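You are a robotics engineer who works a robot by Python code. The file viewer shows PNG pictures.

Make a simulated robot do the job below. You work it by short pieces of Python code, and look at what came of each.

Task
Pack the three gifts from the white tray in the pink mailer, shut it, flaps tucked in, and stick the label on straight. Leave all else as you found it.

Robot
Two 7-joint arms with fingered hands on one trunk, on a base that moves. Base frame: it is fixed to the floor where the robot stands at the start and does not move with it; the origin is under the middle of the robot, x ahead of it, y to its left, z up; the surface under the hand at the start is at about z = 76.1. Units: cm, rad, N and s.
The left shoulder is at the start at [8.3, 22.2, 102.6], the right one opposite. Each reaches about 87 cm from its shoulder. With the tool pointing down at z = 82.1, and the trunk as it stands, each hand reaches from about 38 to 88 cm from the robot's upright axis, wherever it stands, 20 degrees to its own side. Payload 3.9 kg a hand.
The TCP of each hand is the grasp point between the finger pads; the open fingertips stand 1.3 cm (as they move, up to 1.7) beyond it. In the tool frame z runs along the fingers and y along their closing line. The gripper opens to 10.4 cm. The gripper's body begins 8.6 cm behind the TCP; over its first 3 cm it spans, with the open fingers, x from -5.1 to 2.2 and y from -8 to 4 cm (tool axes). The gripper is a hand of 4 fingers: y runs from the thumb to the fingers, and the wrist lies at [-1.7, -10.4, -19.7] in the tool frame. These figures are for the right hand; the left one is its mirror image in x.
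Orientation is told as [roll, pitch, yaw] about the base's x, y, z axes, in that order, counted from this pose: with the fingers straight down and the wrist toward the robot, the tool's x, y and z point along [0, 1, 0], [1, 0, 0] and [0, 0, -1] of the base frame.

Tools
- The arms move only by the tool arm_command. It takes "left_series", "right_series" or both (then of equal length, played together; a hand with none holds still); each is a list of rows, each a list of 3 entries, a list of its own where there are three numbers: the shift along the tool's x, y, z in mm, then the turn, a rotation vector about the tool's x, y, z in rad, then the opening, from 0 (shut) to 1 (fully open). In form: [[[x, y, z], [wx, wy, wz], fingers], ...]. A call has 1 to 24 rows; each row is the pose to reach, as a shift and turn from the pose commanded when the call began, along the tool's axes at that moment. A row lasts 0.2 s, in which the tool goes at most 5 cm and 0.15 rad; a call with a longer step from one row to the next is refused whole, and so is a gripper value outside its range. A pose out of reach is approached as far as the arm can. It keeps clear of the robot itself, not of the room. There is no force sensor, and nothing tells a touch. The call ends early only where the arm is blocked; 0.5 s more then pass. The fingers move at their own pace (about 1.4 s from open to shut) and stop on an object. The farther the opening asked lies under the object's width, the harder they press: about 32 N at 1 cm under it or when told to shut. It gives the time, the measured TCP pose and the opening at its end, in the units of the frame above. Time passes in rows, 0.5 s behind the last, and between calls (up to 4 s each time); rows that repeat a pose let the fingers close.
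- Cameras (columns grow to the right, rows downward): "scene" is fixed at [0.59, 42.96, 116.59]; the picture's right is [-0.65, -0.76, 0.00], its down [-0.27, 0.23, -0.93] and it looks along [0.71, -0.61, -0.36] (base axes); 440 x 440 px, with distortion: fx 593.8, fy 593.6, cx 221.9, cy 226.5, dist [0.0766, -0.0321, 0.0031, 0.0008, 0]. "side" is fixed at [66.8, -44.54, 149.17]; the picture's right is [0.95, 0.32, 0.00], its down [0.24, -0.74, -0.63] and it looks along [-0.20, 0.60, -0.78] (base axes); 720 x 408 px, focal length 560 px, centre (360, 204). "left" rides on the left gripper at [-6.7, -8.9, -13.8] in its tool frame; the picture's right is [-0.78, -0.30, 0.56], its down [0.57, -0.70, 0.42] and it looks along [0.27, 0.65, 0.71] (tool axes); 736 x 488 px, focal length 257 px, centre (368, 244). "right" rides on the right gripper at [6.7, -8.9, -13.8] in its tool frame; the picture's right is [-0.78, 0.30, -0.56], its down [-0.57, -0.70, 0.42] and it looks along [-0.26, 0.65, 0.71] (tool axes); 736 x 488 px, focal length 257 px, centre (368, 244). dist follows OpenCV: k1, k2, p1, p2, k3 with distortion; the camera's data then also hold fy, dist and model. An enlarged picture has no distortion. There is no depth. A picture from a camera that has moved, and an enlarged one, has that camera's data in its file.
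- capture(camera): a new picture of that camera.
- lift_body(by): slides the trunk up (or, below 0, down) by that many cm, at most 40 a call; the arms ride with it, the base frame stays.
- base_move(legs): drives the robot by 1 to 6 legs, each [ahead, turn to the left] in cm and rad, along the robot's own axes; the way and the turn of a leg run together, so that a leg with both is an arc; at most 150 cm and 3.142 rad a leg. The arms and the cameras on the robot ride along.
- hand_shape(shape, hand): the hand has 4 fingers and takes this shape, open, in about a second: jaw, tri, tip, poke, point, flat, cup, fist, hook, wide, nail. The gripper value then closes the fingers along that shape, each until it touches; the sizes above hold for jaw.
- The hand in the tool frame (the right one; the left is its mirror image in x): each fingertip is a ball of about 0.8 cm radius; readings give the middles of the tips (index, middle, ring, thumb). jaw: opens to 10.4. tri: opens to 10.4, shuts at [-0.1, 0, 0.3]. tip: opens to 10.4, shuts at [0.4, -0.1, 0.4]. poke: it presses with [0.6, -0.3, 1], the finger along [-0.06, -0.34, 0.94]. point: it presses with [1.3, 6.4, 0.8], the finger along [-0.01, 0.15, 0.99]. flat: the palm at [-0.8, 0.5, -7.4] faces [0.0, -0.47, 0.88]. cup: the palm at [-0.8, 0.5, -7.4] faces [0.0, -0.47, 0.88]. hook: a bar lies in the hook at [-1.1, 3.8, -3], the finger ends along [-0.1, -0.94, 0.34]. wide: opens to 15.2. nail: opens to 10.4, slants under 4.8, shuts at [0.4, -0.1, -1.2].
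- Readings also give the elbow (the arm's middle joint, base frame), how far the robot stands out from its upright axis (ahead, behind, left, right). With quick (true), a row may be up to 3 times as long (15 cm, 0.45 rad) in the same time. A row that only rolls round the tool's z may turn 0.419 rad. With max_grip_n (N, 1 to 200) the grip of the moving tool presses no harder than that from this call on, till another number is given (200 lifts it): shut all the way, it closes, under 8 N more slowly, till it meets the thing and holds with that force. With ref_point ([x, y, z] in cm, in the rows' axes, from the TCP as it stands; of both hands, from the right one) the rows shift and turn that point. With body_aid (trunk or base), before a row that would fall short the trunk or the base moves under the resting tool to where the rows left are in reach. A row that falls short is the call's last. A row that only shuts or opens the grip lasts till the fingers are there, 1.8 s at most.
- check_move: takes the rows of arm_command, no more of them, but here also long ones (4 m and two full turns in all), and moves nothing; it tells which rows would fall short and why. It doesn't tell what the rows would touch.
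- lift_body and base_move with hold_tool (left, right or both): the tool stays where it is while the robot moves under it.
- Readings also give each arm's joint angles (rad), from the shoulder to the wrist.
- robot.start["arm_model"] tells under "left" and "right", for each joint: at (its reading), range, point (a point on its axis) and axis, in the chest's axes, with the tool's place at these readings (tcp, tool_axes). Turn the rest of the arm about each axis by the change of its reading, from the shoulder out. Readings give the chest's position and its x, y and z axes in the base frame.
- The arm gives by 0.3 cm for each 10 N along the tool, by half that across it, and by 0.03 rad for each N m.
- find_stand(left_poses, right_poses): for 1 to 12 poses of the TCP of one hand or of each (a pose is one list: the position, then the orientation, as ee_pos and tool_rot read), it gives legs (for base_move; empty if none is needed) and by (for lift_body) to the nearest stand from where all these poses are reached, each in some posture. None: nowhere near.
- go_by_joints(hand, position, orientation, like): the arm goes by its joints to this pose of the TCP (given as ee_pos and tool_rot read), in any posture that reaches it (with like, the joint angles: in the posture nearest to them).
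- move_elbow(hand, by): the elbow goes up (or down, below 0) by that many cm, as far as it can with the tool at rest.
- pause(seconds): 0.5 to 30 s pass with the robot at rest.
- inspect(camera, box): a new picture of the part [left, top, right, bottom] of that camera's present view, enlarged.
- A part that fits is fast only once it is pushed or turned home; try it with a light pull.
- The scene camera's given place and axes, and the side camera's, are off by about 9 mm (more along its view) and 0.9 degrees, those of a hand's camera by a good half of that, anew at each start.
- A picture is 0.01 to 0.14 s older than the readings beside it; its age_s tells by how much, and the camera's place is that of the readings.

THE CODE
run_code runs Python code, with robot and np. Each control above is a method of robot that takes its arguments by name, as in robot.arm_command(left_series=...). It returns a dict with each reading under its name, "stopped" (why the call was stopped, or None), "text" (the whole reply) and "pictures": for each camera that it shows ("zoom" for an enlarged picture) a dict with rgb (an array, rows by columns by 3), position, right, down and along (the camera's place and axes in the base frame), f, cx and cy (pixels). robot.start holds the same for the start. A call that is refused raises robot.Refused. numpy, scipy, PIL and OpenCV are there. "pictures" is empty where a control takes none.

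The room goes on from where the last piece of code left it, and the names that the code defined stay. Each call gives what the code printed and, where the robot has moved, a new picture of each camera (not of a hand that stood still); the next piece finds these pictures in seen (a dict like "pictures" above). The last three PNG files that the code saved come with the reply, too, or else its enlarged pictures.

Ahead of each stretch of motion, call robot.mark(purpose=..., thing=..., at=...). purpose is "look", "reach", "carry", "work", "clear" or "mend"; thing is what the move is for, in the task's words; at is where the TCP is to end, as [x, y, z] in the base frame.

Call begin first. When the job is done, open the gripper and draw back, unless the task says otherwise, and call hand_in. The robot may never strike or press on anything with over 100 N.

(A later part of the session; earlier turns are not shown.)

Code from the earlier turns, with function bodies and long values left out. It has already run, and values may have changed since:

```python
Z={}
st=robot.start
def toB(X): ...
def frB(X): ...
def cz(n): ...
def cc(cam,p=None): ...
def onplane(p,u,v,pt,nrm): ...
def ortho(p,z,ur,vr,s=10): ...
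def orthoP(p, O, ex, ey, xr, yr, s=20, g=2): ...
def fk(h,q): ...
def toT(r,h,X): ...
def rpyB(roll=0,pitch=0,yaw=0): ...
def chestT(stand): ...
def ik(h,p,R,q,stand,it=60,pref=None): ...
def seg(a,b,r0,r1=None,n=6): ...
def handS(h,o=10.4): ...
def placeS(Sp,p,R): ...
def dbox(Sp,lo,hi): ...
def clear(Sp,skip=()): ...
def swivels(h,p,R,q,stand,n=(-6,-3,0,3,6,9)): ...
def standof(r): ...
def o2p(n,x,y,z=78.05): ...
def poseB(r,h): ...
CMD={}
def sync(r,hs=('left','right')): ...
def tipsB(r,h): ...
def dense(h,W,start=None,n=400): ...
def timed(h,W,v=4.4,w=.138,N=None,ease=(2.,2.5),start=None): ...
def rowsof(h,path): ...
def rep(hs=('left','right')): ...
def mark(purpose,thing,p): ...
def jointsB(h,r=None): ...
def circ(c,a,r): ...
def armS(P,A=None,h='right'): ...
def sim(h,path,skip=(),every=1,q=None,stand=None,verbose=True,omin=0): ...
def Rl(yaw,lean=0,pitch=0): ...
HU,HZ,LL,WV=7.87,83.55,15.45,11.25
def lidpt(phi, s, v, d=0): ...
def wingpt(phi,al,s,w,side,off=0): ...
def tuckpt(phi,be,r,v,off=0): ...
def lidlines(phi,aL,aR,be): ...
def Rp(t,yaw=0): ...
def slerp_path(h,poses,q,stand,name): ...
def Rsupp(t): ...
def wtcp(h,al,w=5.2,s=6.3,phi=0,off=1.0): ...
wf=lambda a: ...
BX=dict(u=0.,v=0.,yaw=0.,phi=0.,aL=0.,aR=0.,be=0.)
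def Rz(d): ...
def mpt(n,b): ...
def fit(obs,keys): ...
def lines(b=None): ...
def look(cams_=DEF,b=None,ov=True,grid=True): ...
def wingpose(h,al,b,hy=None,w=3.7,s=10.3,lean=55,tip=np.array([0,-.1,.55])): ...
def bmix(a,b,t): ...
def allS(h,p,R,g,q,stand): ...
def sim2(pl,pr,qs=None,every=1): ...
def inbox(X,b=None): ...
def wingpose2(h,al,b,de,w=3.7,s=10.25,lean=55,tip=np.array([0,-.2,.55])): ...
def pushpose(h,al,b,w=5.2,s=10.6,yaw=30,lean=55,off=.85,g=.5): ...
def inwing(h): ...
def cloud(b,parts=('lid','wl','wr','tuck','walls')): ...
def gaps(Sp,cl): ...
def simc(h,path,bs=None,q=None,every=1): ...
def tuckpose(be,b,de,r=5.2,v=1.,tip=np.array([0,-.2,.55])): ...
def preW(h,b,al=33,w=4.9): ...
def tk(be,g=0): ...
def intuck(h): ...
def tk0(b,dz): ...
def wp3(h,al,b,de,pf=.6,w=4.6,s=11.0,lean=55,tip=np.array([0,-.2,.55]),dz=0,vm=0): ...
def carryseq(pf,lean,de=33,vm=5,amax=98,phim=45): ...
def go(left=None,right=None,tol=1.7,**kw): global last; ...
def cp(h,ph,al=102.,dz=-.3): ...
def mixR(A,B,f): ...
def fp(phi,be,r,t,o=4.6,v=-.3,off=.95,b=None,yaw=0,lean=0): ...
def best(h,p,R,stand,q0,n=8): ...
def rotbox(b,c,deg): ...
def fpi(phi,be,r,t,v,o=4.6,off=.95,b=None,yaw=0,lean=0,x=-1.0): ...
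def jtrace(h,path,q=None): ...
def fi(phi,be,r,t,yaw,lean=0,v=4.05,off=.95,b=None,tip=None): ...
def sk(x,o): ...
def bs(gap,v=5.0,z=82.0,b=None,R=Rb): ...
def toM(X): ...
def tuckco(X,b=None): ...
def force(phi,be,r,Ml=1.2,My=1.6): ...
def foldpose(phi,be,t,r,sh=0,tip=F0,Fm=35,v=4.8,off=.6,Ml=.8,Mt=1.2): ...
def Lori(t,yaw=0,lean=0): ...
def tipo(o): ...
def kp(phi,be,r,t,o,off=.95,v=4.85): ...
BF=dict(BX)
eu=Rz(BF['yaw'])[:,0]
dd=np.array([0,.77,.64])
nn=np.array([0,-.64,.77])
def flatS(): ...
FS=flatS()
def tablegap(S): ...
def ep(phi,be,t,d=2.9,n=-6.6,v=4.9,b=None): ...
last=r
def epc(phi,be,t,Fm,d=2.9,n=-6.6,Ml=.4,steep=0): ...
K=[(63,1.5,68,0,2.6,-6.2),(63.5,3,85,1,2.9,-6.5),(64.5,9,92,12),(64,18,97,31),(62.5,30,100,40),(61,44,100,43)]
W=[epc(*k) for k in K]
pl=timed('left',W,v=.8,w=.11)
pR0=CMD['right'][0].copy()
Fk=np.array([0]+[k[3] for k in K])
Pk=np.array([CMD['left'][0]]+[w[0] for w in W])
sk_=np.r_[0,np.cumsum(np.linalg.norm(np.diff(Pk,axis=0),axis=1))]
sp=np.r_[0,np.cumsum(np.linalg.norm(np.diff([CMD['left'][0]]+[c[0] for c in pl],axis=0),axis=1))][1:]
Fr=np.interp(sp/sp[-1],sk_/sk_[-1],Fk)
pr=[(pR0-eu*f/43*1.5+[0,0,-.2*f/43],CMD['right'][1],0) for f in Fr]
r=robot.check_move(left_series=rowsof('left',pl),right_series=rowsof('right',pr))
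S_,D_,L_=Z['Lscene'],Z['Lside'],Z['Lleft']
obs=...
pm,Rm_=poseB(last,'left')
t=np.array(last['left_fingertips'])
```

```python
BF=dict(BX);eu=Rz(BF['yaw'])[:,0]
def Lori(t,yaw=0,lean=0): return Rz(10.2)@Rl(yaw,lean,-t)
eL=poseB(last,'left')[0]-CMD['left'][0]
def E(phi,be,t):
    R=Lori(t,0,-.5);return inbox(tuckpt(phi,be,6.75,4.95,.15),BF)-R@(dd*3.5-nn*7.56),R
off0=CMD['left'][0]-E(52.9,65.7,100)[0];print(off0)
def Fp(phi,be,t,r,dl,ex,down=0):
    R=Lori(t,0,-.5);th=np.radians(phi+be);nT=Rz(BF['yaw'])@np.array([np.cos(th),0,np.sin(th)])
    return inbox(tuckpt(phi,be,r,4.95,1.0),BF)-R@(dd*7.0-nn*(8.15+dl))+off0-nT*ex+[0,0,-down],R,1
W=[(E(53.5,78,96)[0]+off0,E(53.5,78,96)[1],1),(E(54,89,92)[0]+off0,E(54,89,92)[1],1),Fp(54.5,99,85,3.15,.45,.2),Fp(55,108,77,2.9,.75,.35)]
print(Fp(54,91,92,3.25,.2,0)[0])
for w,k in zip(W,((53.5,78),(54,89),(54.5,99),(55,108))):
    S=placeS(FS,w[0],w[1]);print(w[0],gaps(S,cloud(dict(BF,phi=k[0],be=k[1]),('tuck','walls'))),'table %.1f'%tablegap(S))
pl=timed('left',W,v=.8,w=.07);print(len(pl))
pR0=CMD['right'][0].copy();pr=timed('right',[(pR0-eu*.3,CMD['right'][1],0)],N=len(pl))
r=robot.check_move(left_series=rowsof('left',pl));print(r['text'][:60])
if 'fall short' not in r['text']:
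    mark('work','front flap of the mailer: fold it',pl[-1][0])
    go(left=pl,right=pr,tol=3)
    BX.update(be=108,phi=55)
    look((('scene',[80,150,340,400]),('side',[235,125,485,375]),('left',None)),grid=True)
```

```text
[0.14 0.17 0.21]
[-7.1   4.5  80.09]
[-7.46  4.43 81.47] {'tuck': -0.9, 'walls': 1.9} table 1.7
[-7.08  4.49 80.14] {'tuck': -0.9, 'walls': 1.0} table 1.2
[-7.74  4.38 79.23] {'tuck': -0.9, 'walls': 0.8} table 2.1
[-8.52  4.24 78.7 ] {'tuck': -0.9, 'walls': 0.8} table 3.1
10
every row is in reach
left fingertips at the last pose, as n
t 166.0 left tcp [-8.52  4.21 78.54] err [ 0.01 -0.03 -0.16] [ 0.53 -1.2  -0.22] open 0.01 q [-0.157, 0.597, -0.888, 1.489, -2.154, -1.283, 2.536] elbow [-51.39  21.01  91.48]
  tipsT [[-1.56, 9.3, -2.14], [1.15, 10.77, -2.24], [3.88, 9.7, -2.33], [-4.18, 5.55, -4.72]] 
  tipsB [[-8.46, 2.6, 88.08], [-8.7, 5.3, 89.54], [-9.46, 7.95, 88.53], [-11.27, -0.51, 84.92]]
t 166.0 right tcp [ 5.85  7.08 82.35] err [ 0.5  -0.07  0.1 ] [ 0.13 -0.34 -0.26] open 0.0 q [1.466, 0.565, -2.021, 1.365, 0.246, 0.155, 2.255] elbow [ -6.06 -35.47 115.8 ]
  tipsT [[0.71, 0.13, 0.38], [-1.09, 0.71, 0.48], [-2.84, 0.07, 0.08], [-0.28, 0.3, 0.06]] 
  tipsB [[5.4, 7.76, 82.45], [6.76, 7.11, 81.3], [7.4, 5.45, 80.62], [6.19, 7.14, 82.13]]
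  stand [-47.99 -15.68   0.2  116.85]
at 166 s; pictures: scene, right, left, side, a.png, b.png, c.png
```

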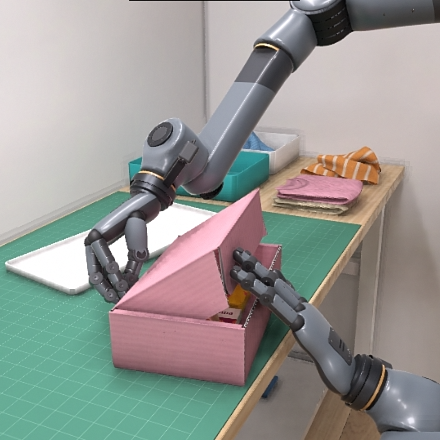

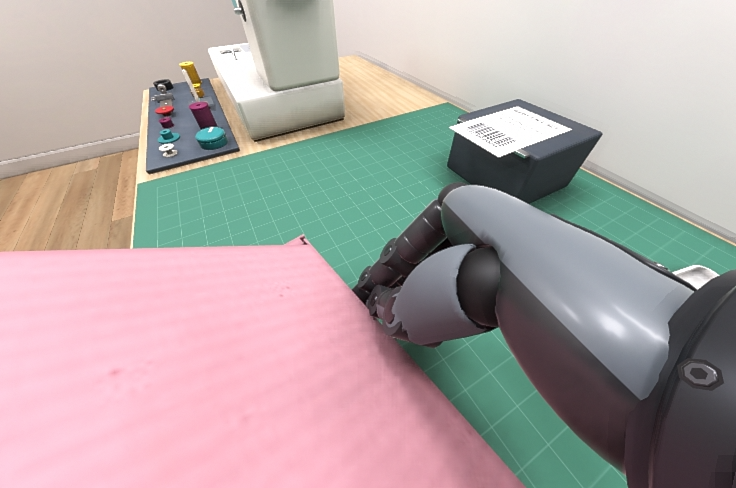

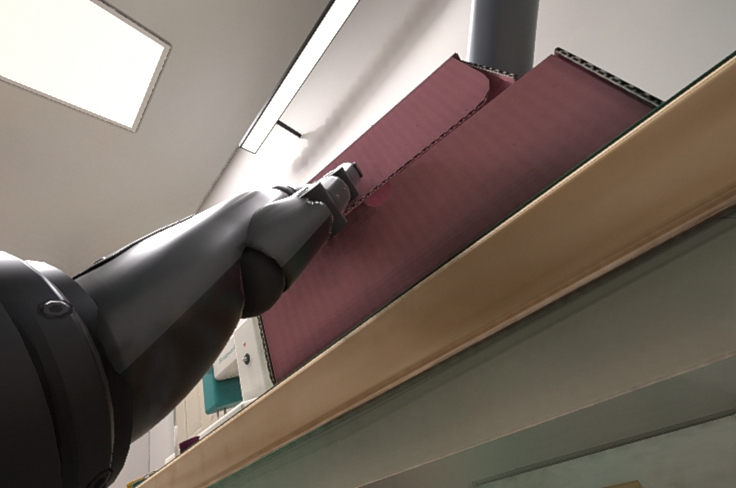

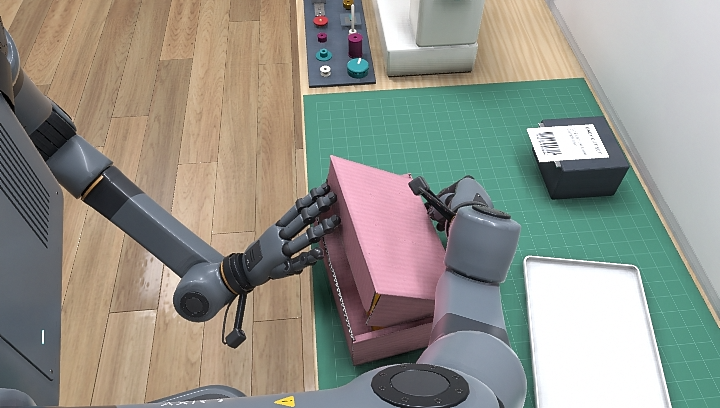

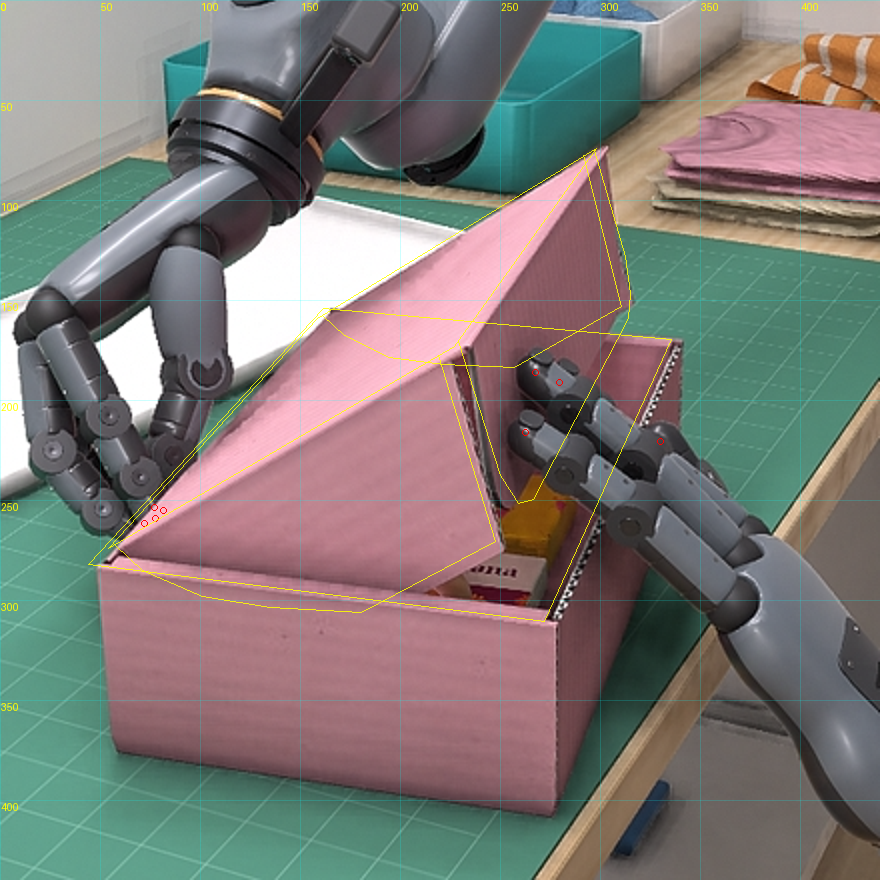

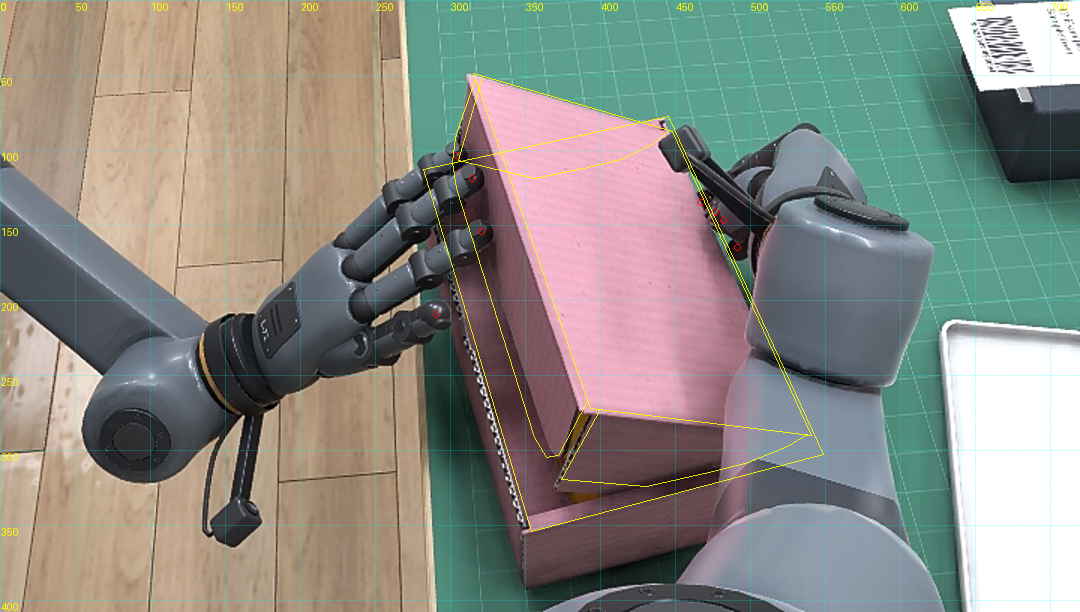

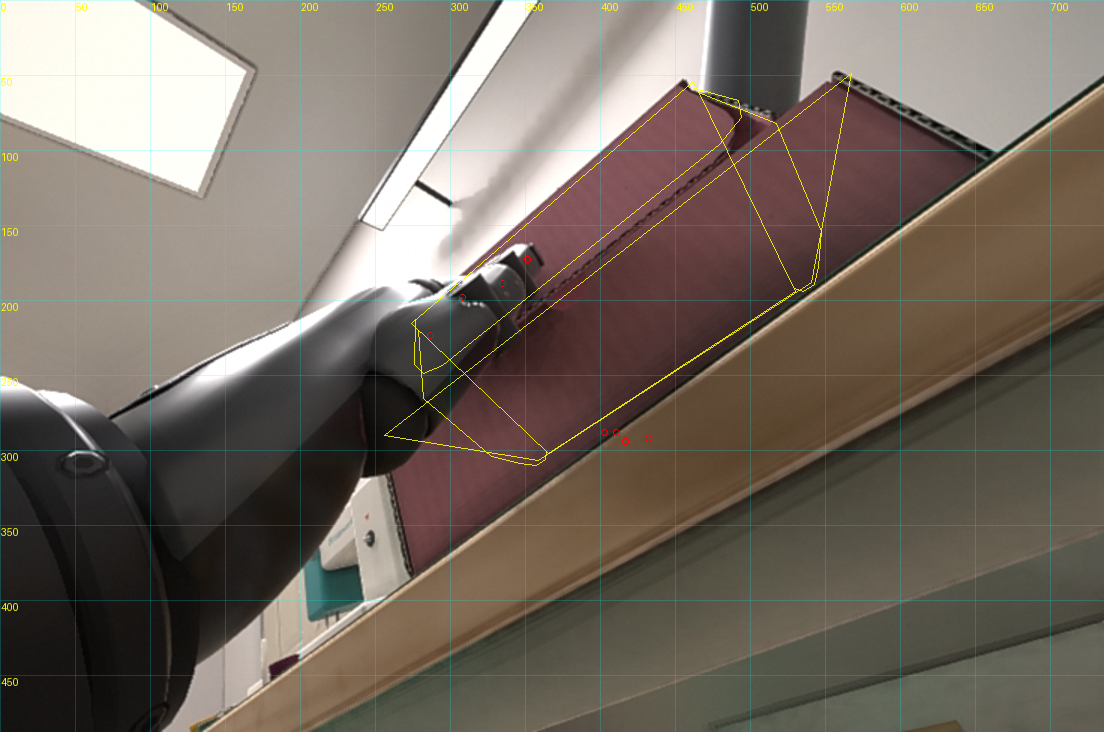

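```python
S_,D_,L_=Z['Lscene'],Z['Lside'],Z['Lleft']
obs=[(S_,'BLt',49,284),(S_,'BLb',58,376),(S_,'FLt',279,311),(S_,'FLb',277,407),(S_,'FRt',341,170),(S_,'WL',252,276),(S_,'CL',228,176),(S_,'CR',302,74),(D_,'BLt',442,79),(D_,'CL',312,49),(D_,'CR',388,274),(D_,'FRt',348,354),(S_,'TR',315,154)]
BX.update(be=112)
fit(obs,['u','v','yaw','phi','be'])
BF=dict(BX);eu=Rz(BF['yaw'])[:,0]
PM=np.array([1.15,10.85,-2.2]);pm,Rm_=poseB(last,'left');c0=tuckco(pm+Rm_@PM);print(c0,toM(inbox(tuckpt(BX['phi'],BX['be'],6.8,0))))
def G(phi,be,t,down):
    R=Lori(t,0,-.5);r=c0[0]-.8*np.radians(phi+be-BF['phi']-BF['be']+77-t)
    return inbox(tuckpt(phi,be,r,c0[1],c0[2]),BF)-R@PM+[0,0,-down],R
o0=CMD['left'][0]-G(BF['phi'],BF['be'],77,0)[0];print(o0)
K=[(59,BF['be'],74,.3),(64,BF['be']-.5,70,.45),(69,BF['be']-1.5,66,.45),(73,BF['be']-2.5,62,.45)]
W=[(G(*k)[0]+o0,G(*k)[1],1) for k in K]
for w,k in zip(W,K):
    S=placeS(FS,w[0],w[1]);print(w[0],gaps(S,cloud(dict(BF,phi=k[0],be=k[1]),('tuck','walls'))),'table %.1f'%tablegap(S),tuckpt(k[0],k[1],6.8,0))
```

```text
{'u': -1.87, 'v': 0.32, 'yaw': 9.94, 'phi': 54.59, 'aL': 92, 'aR': 92, 'be': 110.05, 'pitch': 0} res [ 0.02 -0.06 -0.1  -0.07 -0.11  0.08 -0.03  0.09 -0.03  0.08  0.01 -0.35  0.25 -0.21  0.02 -0.03 -0.01 -0.05 -0.01 -0.02  0.03 -0.12  0.08  0.08  0.08  0.46]
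[3.07 6.08 0.29] [-6.52  0.   85.95]
[0.22 0.13 0.15]
[-9.49  4.07 77.47] {'tuck': -0.8, 'walls': 0.6} table 3.1 [-6.67  0.   84.83]
[-10.65   3.86  76.28] {'tuck': -0.8, 'walls': 0.4} table 3.3 [-6.78  0.   83.57]
[-11.72   3.67  75.26] {'tuck': -0.6, 'walls': -0.3} table 3.2 [-6.84  0.   82.29]
[-12.66   3.5   74.52] {'tuck': -0.5, 'walls': -0.7} table 3.3 [-6.84  0.   81.27]
at 166 s; pictures: none, as the robot has not moved
```

```python
K=[(59,BF['be'],73,.3),(64,BF['be'],68,.45),(70.5,BF['be']-1,61,.45)]
W=[(G(*k)[0]+o0,G(*k)[1],1) for k in K]
for w,k in zip(W,K):
    S=placeS(FS,w[0],w[1]);print(w[0],gaps(S,cloud(dict(BF,phi=k[0],be=k[1]),('tuck','walls'))))
pl=timed('left',W,v=1.0,w=.07);print(len(pl))
mark('work','front flap of the mailer: tuck it in',pl[-1][0])
go(left=pl,tol=2);rep(['right'])
BX.update(be=109,phi=70.5)
look((('scene',[80,200,300,400]),('side',[275,145,475,375]),('left',None)),grid=True)
```

```text
[-9.68  4.03 77.5 ] {'tuck': -0.8, 'walls': 0.7}
[-10.99   3.8   76.37] {'tuck': -0.7, 'walls': 0.5}
[-12.68   3.49  75.22] {'tuck': -0.5, 'walls': -0.3}
8
t 168.1 left tcp [-12.7    3.66  74.99] err [-0.01  0.17 -0.23] [ 0.42 -0.7  -0.2 ] open 0.01 q [-0.3, 0.665, -0.908, 1.649, -2.002, -1.108, 2.407] elbow [-55.82  21.52  93.6 ]
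  tipsT [[-1.74, 9.62, -2.33], [1.08, 10.03, -1.36], [3.88, 9.7, -2.33], [-4.18, 5.55, -4.72]] 
  tipsB [[-9.94, 2.35, 84.57], [-9.38, 5.31, 84.47], [-10.84, 7.9, 84.64], [-13.51, -0.72, 82.11]]
  stand [-47.98 -15.67   0.2  116.85]
t 168.1 right tcp [ 5.7   7.22 82.33] err [0.35 0.06 0.08] [ 0.18 -0.14 -0.21] open 0.0 q [1.464, 0.567, -2.019, 1.367, 0.244, 0.155, 2.255] elbow [ -6.06 -35.47 115.8 ]
  tipsT [[0.71, 0.13, 0.38], [-1.09, 0.71, 0.48], [-2.84, 0.07, 0.08], [-0.28, 0.3, 0.06]] 
  tipsB [[5.25, 7.89, 82.44], [6.6, 7.24, 81.28], [7.25, 5.59, 80.59], [6.04, 7.28, 82.11]]
  stand [-47.98 -15.67   0.2  116.85]
at 169 s; pictures: scene, left, side, a.png, b.png, c.png
```

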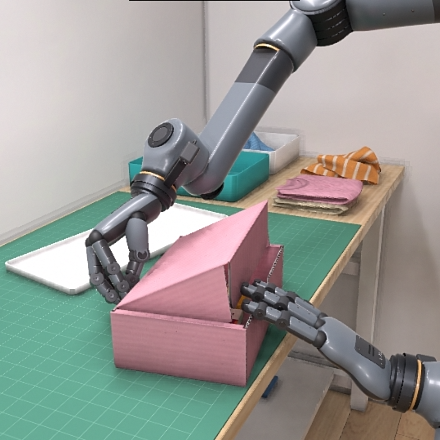

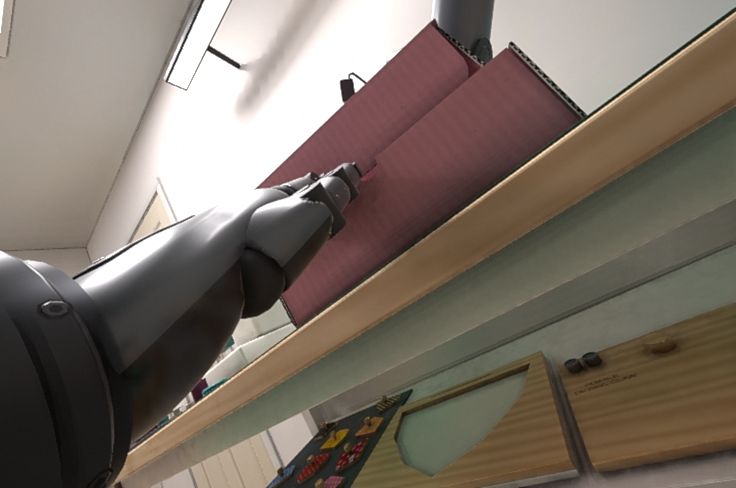

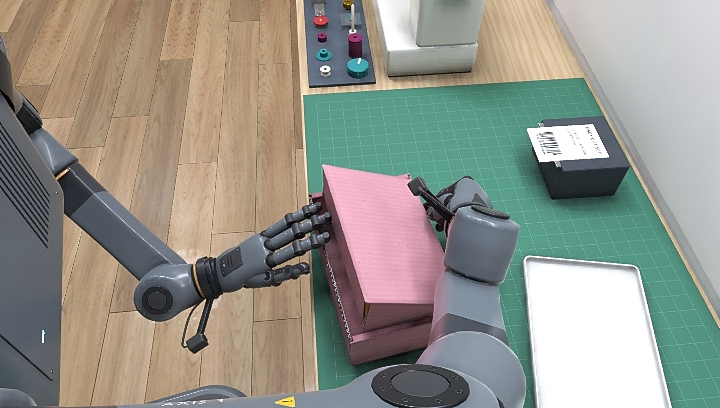

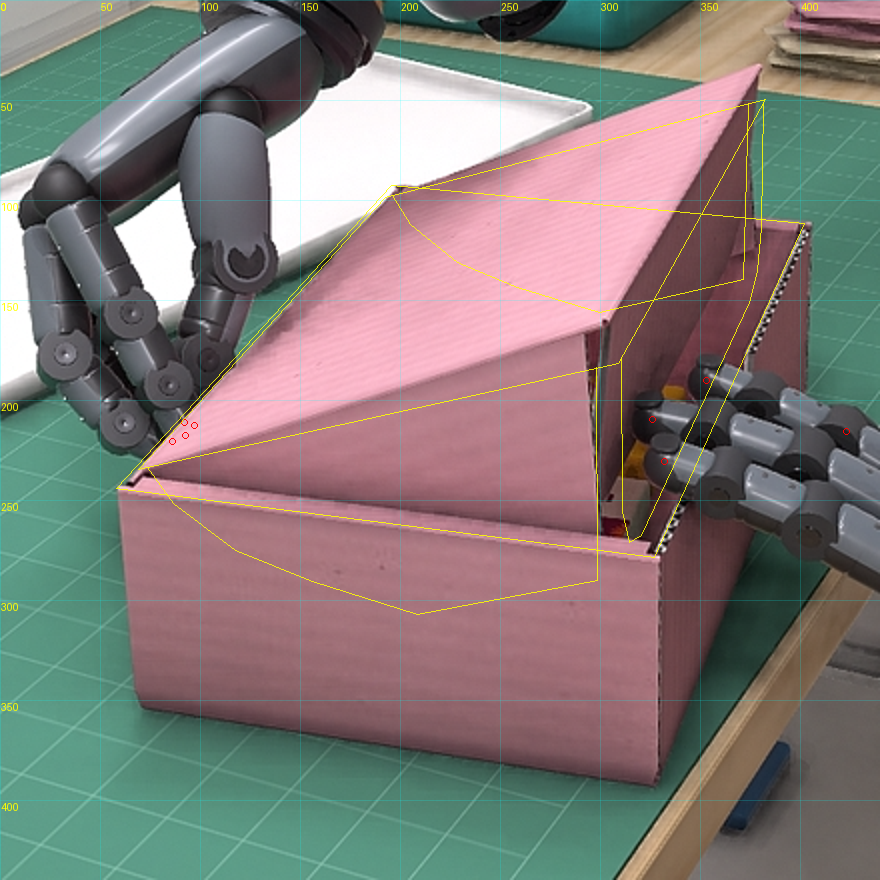

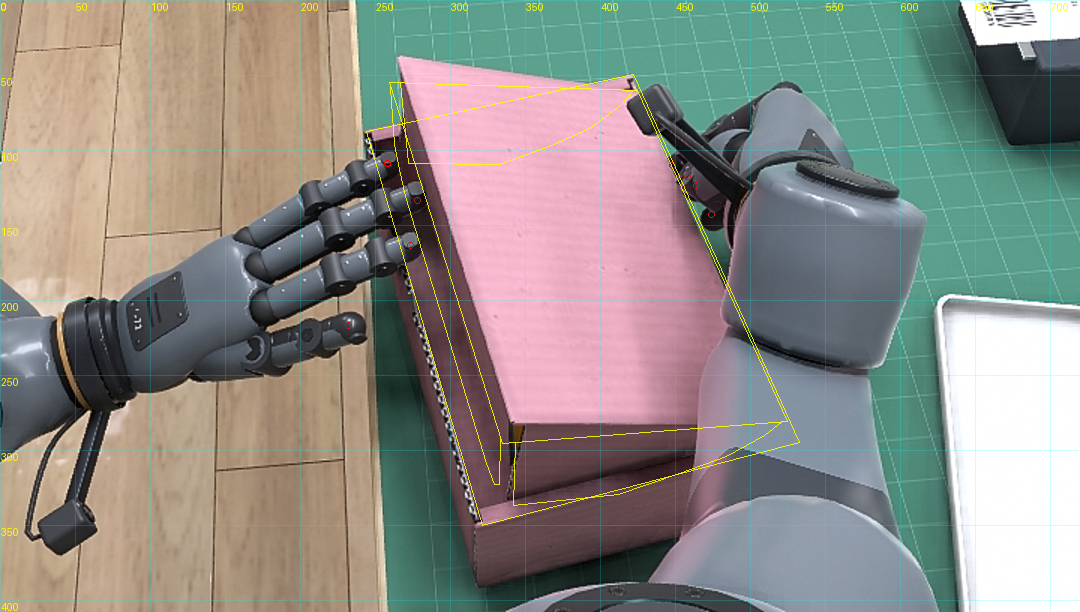

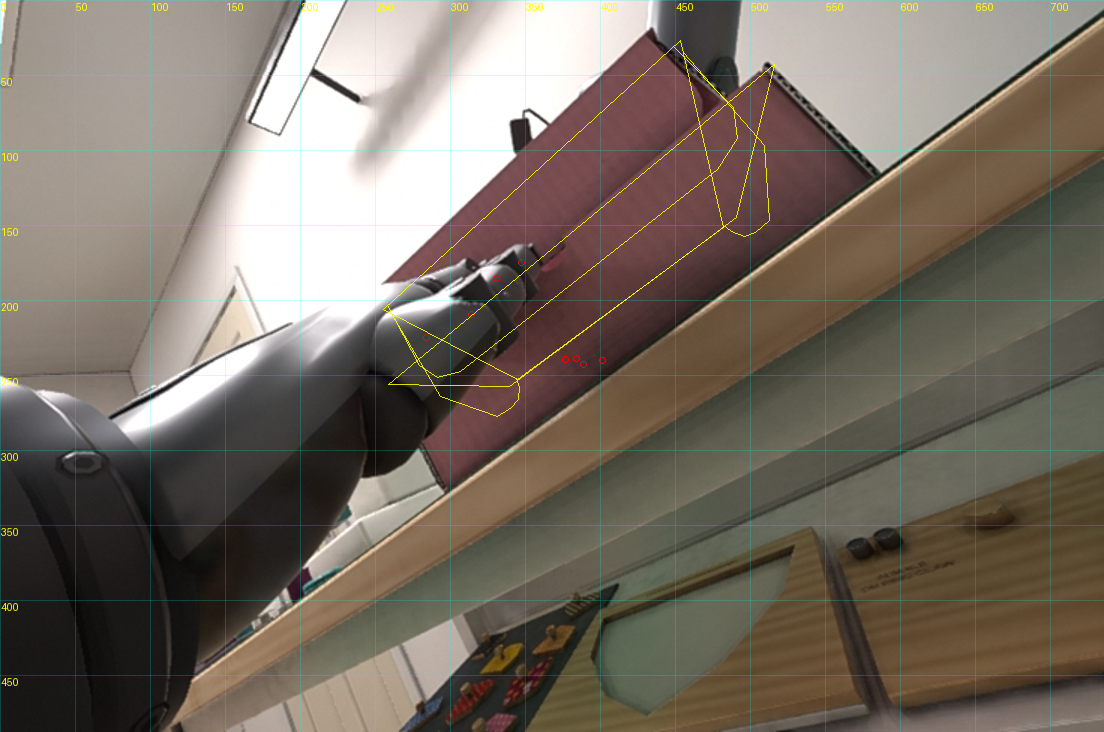

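```python
S_,D_,L_=Z['Lscene'],Z['Lside'],Z['Lleft']
obs=[(S_,'BLt',59,244),(S_,'BLb',71,353),(S_,'FLt',330,279),(S_,'FLb',329,393),(S_,'FRt',406,112),(S_,'CL',302,161),(S_,'CR',379,32),(D_,'BLt',421,50),(D_,'FLt',243,87),(D_,'CL',267,37),(D_,'CR',340,281),(D_,'FRt',317,349),(L_,'CR',436,21),(L_,'FRt',511,41)]
fit(obs,['u','v','yaw','phi'])
pm,Rm_=poseB(last,'left')
for be in (108,111,114,117): BX['be']=be;print(be,tuckpt(BX['phi'],be,6.8,0));intuck('left')
BX['be']=114
look((('scene',[205,250,285,330]),('side',[295,180,355,260]),('side',[335,285,405,365])),grid=False)
```

```text
{'u': -2.14, 'v': 0.49, 'yaw': 9.41, 'phi': 64.29, 'aL': 92, 'aR': 92, 'be': 109, 'pitch': 0} res [ 0.01  0.1  -0.19  0.08 -0.08  0.14 -0.09  0.13  0.02  0.12 -0.16 -0.23 -0.03 -0.14 -0.04 -0.08 -0.05 -0.1  -0.27  0.12 -0.12 -0.05 -0.11 -0.06  0.33 -0.06
  0.24  0.14]
108 [-6.96  0.   83.51]
left r,v,n [[5.82, 3.12, 0.56], [5.77, 5.94, -0.48], [5.74, 8.74, 0.55], [8.79, 0.67, 4.22]] normal in tool [ 0.   -0.35 -0.94]
111 [-6.61  0.   83.48]
left r,v,n [[5.78, 3.12, 0.87], [5.79, 5.94, -0.18], [5.7, 8.74, 0.85], [8.56, 0.67, 4.68]] normal in tool [ 0.   -0.4  -0.92]
114 [-6.25  0.   83.46]
left r,v,n [[5.72, 3.12, 1.17], [5.79, 5.94, 0.12], [5.65, 8.74, 1.15], [8.3, 0.67, 5.12]] normal in tool [ 0.   -0.45 -0.89]
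117 [-5.9   0.   83.45]
left r,v,n [[5.66, 3.12, 1.47], [5.77, 5.94, 0.43], [5.58, 8.74, 1.44], [8.02, 0.67, 5.54]] normal in tool [ 0.   -0.49 -0.87]
at 173 s; pictures: a.png, b.png, c.png
```

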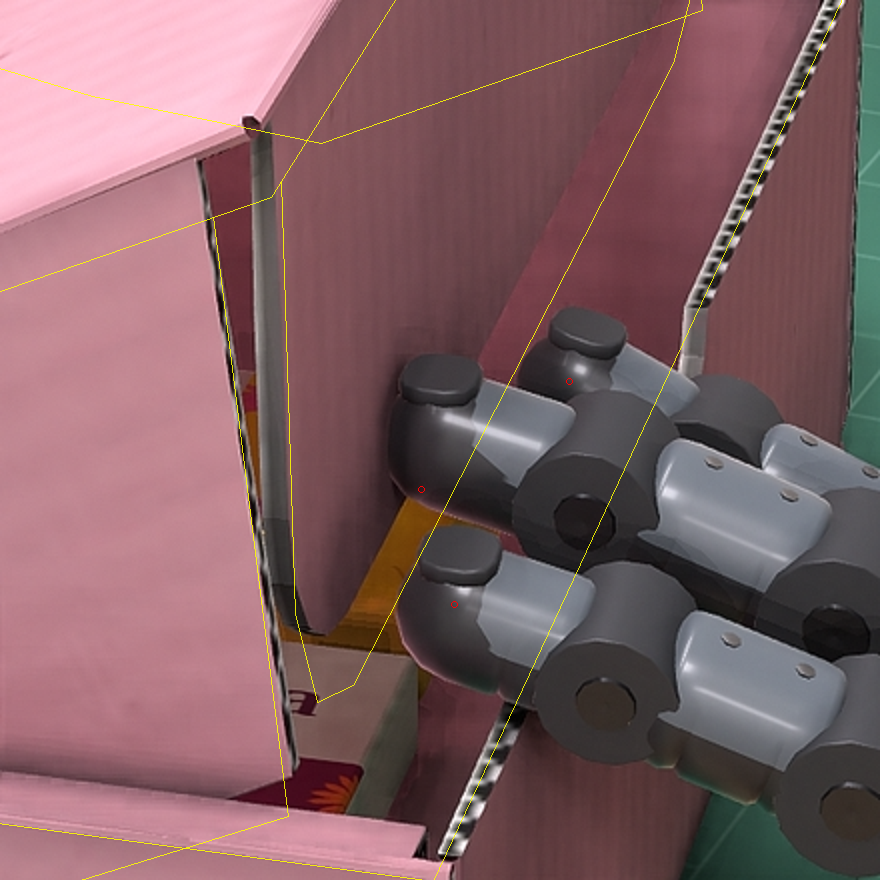

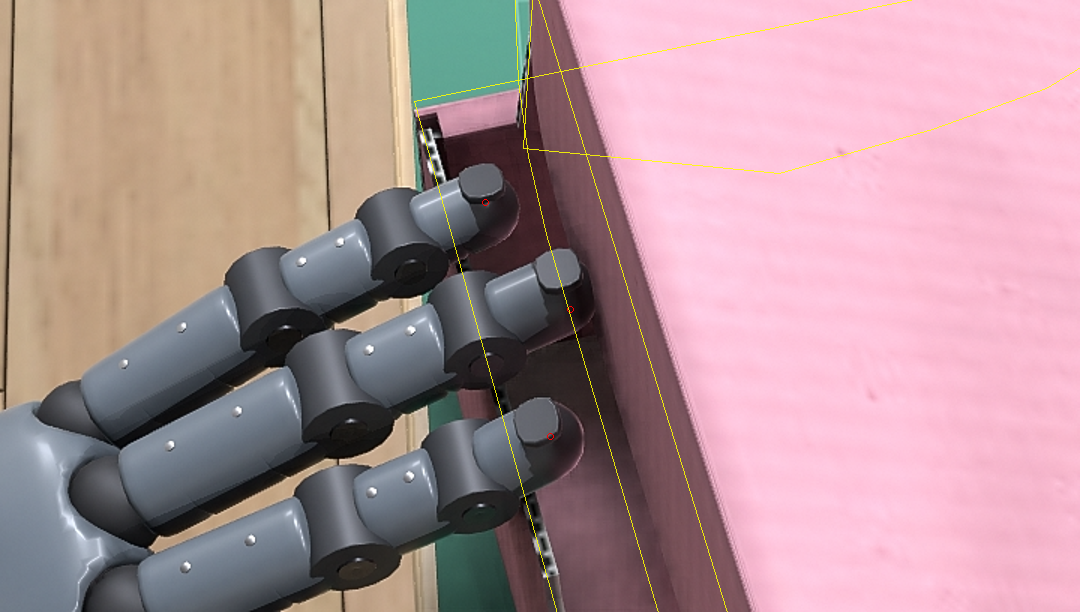

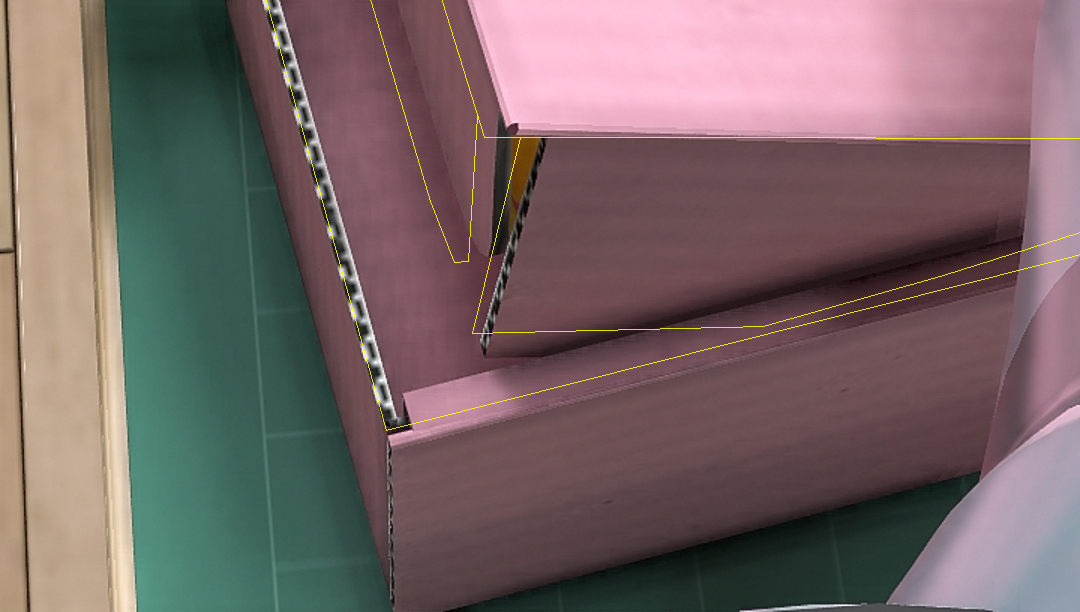

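```python
BX.update(phi=60.8,be=116)
look((('scene',[80,200,300,400]),('side',[275,145,475,375])),grid=True)
BF=dict(BX)
Rq=Rz(BF['yaw'])@Rl(15,6,0);TP=np.array([-.2,.4,1.5])
def lp(phi,s=12.3,v=0,h=0,R=Rq,b=None): return inbox(lidpt(phi,s,v,.15+h),b or BF)-R@TP
pR0,RR0,_=CMD['right']
W=[(pR0+[1.2,-.3,3.0],RR0,0),(pR0+[-1.5,-2.5,9.5],mixR(RR0,Rq,.55),0),(lp(60,h=3.2),Rq,0),(lp(60,h=.8),Rq,0)]
pr=timed('right',W,ease=(2,1.5));print(len(pr))
q=simc('right',pr)
_=sim2([CMD['left']]*len(pr),pr,every=4)
```

```text
8
0 [ 5.84  7.08 83.21] g0.00 e0.0 [ 1.49  0.58 -2.03  1.38  0.25  0.16  2.27] elb [ -6. -36. 117.] {'lid': -0.6, 'wl': 4.2, 'wr': 7.2, 'tuck': 9.8, 'walls': -0.7} arm 4.3 zmin 80.6
1 [ 6.48  6.68 86.29] g0.00 e0.0 [ 1.58  0.62 -2.07  1.44  0.26  0.18  2.32] elb [ -6. -36. 120.] {'lid': 1.6, 'wl': 5.5, 'wr': 9.9, 'tuck': 12.2, 'walls': 1.8} arm 7.4 zmin 83.7
2 [ 5.62  5.91 89.27] g0.00 e0.0 [ 1.79  0.65 -2.19  1.61  0.27  0.03  2.44] elb [ -7. -35. 126.] {'lid': 3.7, 'wl': 7.2, 'wr': 12.3, 'tuck': 12.2, 'walls': 4.1} arm 10.1 zmin 86.9
3 [ 4.5   5.13 91.05] g0.00 e0.0 [ 1.99  0.61 -2.31  1.75  0.32 -0.1   2.54] elb [ -8. -33. 131.] {'lid': 4.7, 'wl': 8.3, 'wr': 13.0, 'tuck': 10.9, 'walls': 5.6} arm 11.6 zmin 89.0
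4 [ 2.55  3.72 92.53] g0.00 e0.0 [ 2.2   0.55 -2.42  1.91  0.4  -0.21  2.62] elb [-11. -31. 136.] {'lid': 4.9, 'wl': 9.2, 'wr': 12.1, 'tuck': 8.9, 'walls': 7.3} arm 13.1 zmin 90.8
5 [-0.7   1.58 93.63] g0.00 e0.0 [ 2.4   0.47 -2.48  2.09  0.51 -0.33  2.69] elb [-15. -28. 140.] {'lid': 4.1, 'wl': 10.1, 'wr': 10.3, 'tuck': 5.8, 'walls': 9.7} arm 15.1 zmin 92.3
6 [-4.27  0.04 93.38] g0.00 e0.0 [ 2.5   0.43 -2.47  2.22  0.57 -0.43  2.74] elb [-18. -27. 142.] {'lid': 2.0, 'wl': 10.1, 'wr': 8.5, 'tuck': 2.3, 'walls': 9.8} arm 16.2 zmin 92.1
7 [-4.8  -0.02 92.04] g0.00 e0.0 [ 2.46  0.42 -2.46  2.22  0.54 -0.47  2.76] elb [-17. -26. 141.] {'lid': 0.6, 'wl': 9.6, 'wr': 7.9, 'tuck': 1.2, 'walls': 8.4} arm 15.1 zmin 90.7
0 gap 13.4 [-10.   5.  80.] | L e0.0 [-0.31  0.67 -0.9   1.67 -1.99 -1.09  2.39] [-56.  22.  94.] | R e0.0 [ 1.49  0.58 -2.03  1.38  0.25  0.16  2.27] [ -6. -36. 117.]
4 gap 14.6 [-9.  3. 80.] | L e0.0 [-0.31  0.67 -0.9   1.67 -1.99 -1.09  2.39] [-56.  22.  94.] | R e0.0 [ 2.2   0.55 -2.42  1.91  0.4  -0.21  2.62] [-11. -31. 136.]
7 gap 10.8 [-9.  3. 80.] | L e0.0 [-0.31  0.67 -0.9   1.67 -1.99 -1.09  2.39] [-56.  22.  94.] | R e0.0 [ 2.46  0.42 -2.46  2.22  0.54 -0.47  2.76] [-17. -26. 141.]
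at 175 s; pictures: a.png, b.png
```

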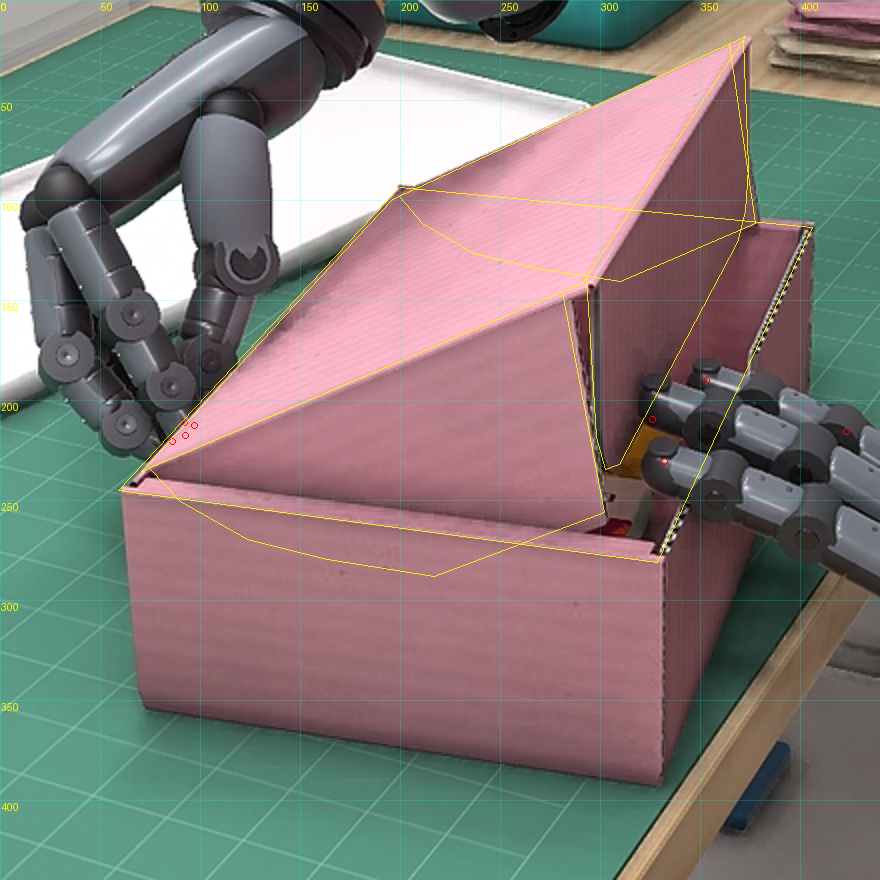

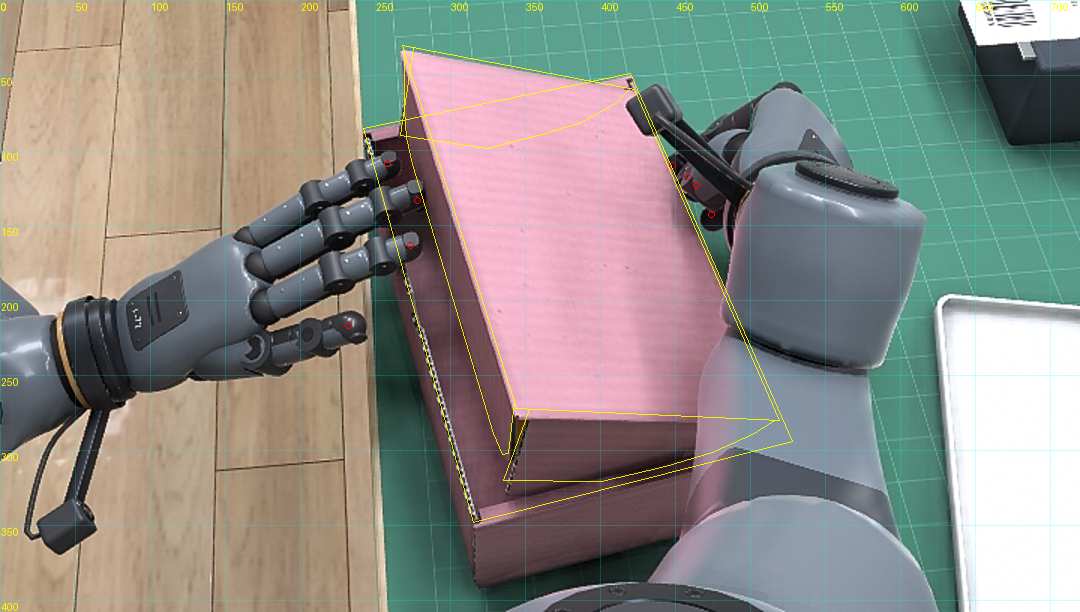

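```python
BX['phi']=61.3;BF=dict(BX)
for t,yw,ln in ((25,45,0),(35,45,0),(45,45,0),(35,30,10),(45,30,10),(45,60,0)):
    Rq=Rl(yw,ln,-t)
    def lp(phi,s=12.3,v=0,h=0,R=Rq,b=None): return inbox(lidpt(phi,s,v,.15+h),b or BF)+np.array([0,0,1.0])-R@np.array([-.2,.3,.5])
    W=[(pR0+[1.2,-.3,3.0],RR0,0),(pR0+[-1.5,-2.5,9.5],mixR(RR0,Rq,.45),0),(lp(60,h=3.2),Rq,0),(lp(60,h=.8),Rq,0),(lp(75),Rq,0),(lp(90),Rq,0)]
    pr=timed('right',W,ease=(2,1.5));Q,E_=jtrace('right',pr)
    q,e,P,Sa,Sh=allS('right',*pr[-1],Q[-1],standof(last))
    print(t,yw,ln,len(pr),'%.1f'%E_.max(),q,P[3].round(0),P[5].round(0),'step %.2f'%np.abs(np.diff(Q,axis=0)).max(),'j4max %.2f'%Q[:,3].max())
```

```text
25 45 0 11 0.0 [ 1.61  0.67 -2.25  2.19 -0.29 -1.12  2.31] [ -6. -38. 121.] [-18. -14.  98.] step 0.22 j4max 2.30
35 45 0 12 0.0 [ 1.33  0.73 -2.13  2.12 -0.58 -1.21  2.21] [ -7. -42. 114.] [-20. -16.  95.] step 0.21 j4max 2.27
45 45 0 13 0.0 [ 1.07  0.76 -1.99  2.02 -0.88 -1.21  2.17] [ -9. -45. 108.] [-21. -17.  91.] step 0.18 j4max 2.20
35 30 10 12 0.0 [ 1.3   0.68 -2.12  2.12 -0.51 -1.36  2.35] [ -7. -40. 112.] [-21. -15.  95.] step 0.23 j4max 2.28
45 30 10 13 0.0 [ 1.08  0.68 -2.02  2.01 -0.79 -1.39  2.28] [ -9. -43. 107.] [-23. -15.  91.] step 0.20 j4max 2.20
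45 60 0 13 0.0 [ 0.65  0.93 -1.49  1.96 -1.27 -0.56  2.19] [-16. -52. 103.] [-16. -20.  91.] step 0.20 j4max 2.12
at 175 s; pictures: none, as the robot has not moved
```

```python
Rq=Rp(35,45);TQ=np.array([-.2,.3,.5])
def lp(phi,s=12.0,v=0,h=0,R=Rq,b=None): return inbox(lidpt(phi,s,v,1.15+h),b or BF)-R@TQ
W=[(pR0+[1.2,-.3,3.0],RR0,0),(pR0+[-1.5,-2.5,9.5],mixR(RR0,Rq,.45),0),(lp(60,h=3.2),Rq,0),(lp(60,h=.6),Rq,0)]
pr=timed('right',W,ease=(2,1.5));n1=len(pr)
phs=[61.5,64,66.5,69,71.5,73.5,74.5]
pr+=[(lp(f),Rq,0) for f in phs]
pL0,RL0,_=CMD['left']
pl=[(pL0,RL0,1)]*n1+[(pL0-eu*np.interp(f,[62,74.5],[0,1.5])+[0,0,np.interp(f,[64,74.5],[0,.5])],RL0,1) for f in phs]
q=simc('right',pr,[BF]*n1+[dict(BF,phi=f,be=110) for f in phs],every=2)
_=sim2(pl,pr,every=5)
r=robot.check_move(left_series=rowsof('left',pl),right_series=rowsof('right',pr));print(r['text'][:60])
if 'fall short' not in r['text']:
    mark('work','lid of the mailer: press it shut',pr[-1][0])
    go(left=pl,right=pr)
    BX.update(be=108,phi=74)
    look((('scene',[80,200,300,400]),('side',[275,145,475,375]),('left',None)),grid=True)
```

```text
0 [ 5.82  7.08 83.21] g0.00 e0.0 [ 1.49  0.58 -2.03  1.39  0.25  0.16  2.27] elb [ -6. -36. 117.] {'lid': -0.6, 'wl': 4.2, 'wr': 7.2, 'tuck': 9.9, 'walls': -0.7} arm 4.3 zmin 80.6
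2 [ 5.72  5.97 89.15] g0.00 e0.0 [ 1.61  0.72 -2.01  1.62  0.19 -0.    2.28] elb [ -6. -39. 121.] {'lid': 3.6, 'wl': 7.2, 'wr': 11.2, 'tuck': 12.0, 'walls': 4.1} arm 8.4 zmin 86.8
4 [ 3.78  4.6  91.8 ] g0.00 e0.0 [ 1.58  0.85 -1.94  1.88 -0.   -0.37  2.24] elb [ -7. -42. 122.] {'lid': 4.8, 'wl': 8.8, 'wr': 10.3, 'tuck': 9.8, 'walls': 6.6} arm 7.3 zmin 90.1
6 [ 1.12  2.48 92.94] g0.00 e0.0 [ 1.54  0.9  -1.96  2.08 -0.22 -0.73  2.2 ] elb [ -7. -44. 121.] {'lid': 4.3, 'wl': 9.9, 'wr': 8.5, 'tuck': 6.7, 'walls': 8.6} arm 6.7 zmin 91.5
8 [-3.71  0.06 92.6 ] g0.00 e0.0 [ 1.49  0.88 -2.04  2.24 -0.42 -1.09  2.14] elb [ -7. -44. 119.] {'lid': 1.5, 'wl': 10.0, 'wr': 8.1, 'tuck': 2.0, 'walls': 9.2} arm 9.2 zmin 91.0
10 [-4.76 -0.1  90.52] g0.00 e0.0 [ 1.44  0.84 -2.07  2.22 -0.47 -1.13  2.16] elb [ -7. -43. 118.] {'lid': -0.7, 'wl': 9.4, 'wr': 6.6, 'tuck': -0.0, 'walls': 6.9} arm 9.1 zmin 89.0
12 [-5.3  -0.19 89.63] g0.00 e0.0 [ 1.42  0.82 -2.08  2.21 -0.49 -1.15  2.16] elb [ -7. -43. 117.] {'lid': -0.6, 'wl': 9.4, 'wr': 6.9, 'tuck': 0.2, 'walls': 5.9} arm 9.2 zmin 88.1
14 [-5.76 -0.26 88.69] g0.00 e0.0 [ 1.4   0.8  -2.09  2.2  -0.51 -1.16  2.17] elb [ -7. -43. 116.] {'lid': -0.6, 'wl': 9.4, 'wr': 7.1, 'tuck': 0.3, 'walls': 4.8} arm 9.3 zmin 87.1
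16 [-6.  -0.3 88.1] g0.00 e0.0 [ 1.39  0.79 -2.09  2.19 -0.52 -1.17  2.17] elb [ -7. -43. 116.] {'lid': -0.5, 'wl': 9.4, 'wr': 7.2, 'tuck': 0.5, 'walls': 4.2} arm 9.4 zmin 86.5
0 gap 13.4 [-10.   5.  80.] | L e0.0 [-0.31  0.67 -0.9   1.67 -1.99 -1.09  2.39] [-56.  22.  94.] | R e0.0 [ 1.49  0.58 -2.03  1.39  0.25  0.16  2.27] [ -6. -36. 117.]
5 gap 14.5 [-9.  3. 80.] | L e0.0 [-0.31  0.67 -0.9   1.67 -1.99 -1.09  2.39] [-56.  22.  94.] | R e0.0 [ 1.56  0.88 -1.94  1.99 -0.11 -0.55  2.22] [ -7. -43. 122.]
10 gap 9.2 [-9.  3. 80.] | L e0.0 [-0.31  0.67 -0.9   1.67 -1.99 -1.09  2.39] [-56.  22.  94.] | R e0.0 [ 1.44  0.84 -2.07  2.22 -0.47 -1.13  2.16] [ -7. -43. 118.]
15 gap 7.0 [-11.   3.  81.] | L e0.0 [-0.34  0.69 -0.91  1.7  -2.   -1.11  2.39] [-57.  22.  94.] | R e0.0 [ 1.39  0.8  -2.09  2.19 -0.52 -1.17  2.17] [ -7. -43. 116.]
16 gap 6.9 [-11.   3.  81.] | L e0.0 [-0.34  0.69 -0.91  1.7  -2.   -1.11  2.39] [-57.  22.  94.] | R e0.0 [ 1.39  0.79 -2.09  2.19 -0.52 -1.17  2.17] [ -7. -43. 116.]
every row is in reach
left fingertips at the last pose, as n
t 181.1 left tcp [-14.01   3.31  75.32] err [ 0.15  0.07 -0.4 ] [ 0.15  0.24 -0.01] open 9.61 q [-0.333, 0.686, -0.915, 1.691, -1.993, -1.108, 2.388] elbow [-56.75  21.66  93.99]
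  tipsT [[-1.67, 9.5, -2.43], [1.1, 10.42, -1.74], [3.88, 9.7, -2.33], [-4.18, 5.55, -4.72]] 
  tipsB [[-11.25, 2.1, 84.8], [-10.69, 5.01, 85.26], [-12.01, 7.6, 84.92], [-14.7, -1.04, 82.47]]
t 181.1 right tcp [-5.85 -0.28 88.17] err [0.16 0.02 0.07] [ 0.17 -0.24 -0.28] open 0.0 q [1.4, 0.787, -2.103, 2.183, -0.52, -1.178, 2.189] elbow [ -6.59 -42.35 115.75]
  tipsT [[0.77, 0.39, 0.4], [-1.04, 0.61, 0.6], [-2.91, 0.41, 0.09], [-0.21, 0.12, 0.02]] 
  tipsB [[-6.0, 0.65, 88.07], [-4.51, -0.43, 88.03], [-3.52, -2.08, 88.34], [-5.62, -0.36, 88.22]]
  stand [-48.1  -15.7    0.2  116.85]
at 181 s; pictures: scene, right, left, side, a.png, b.png, c.png
```

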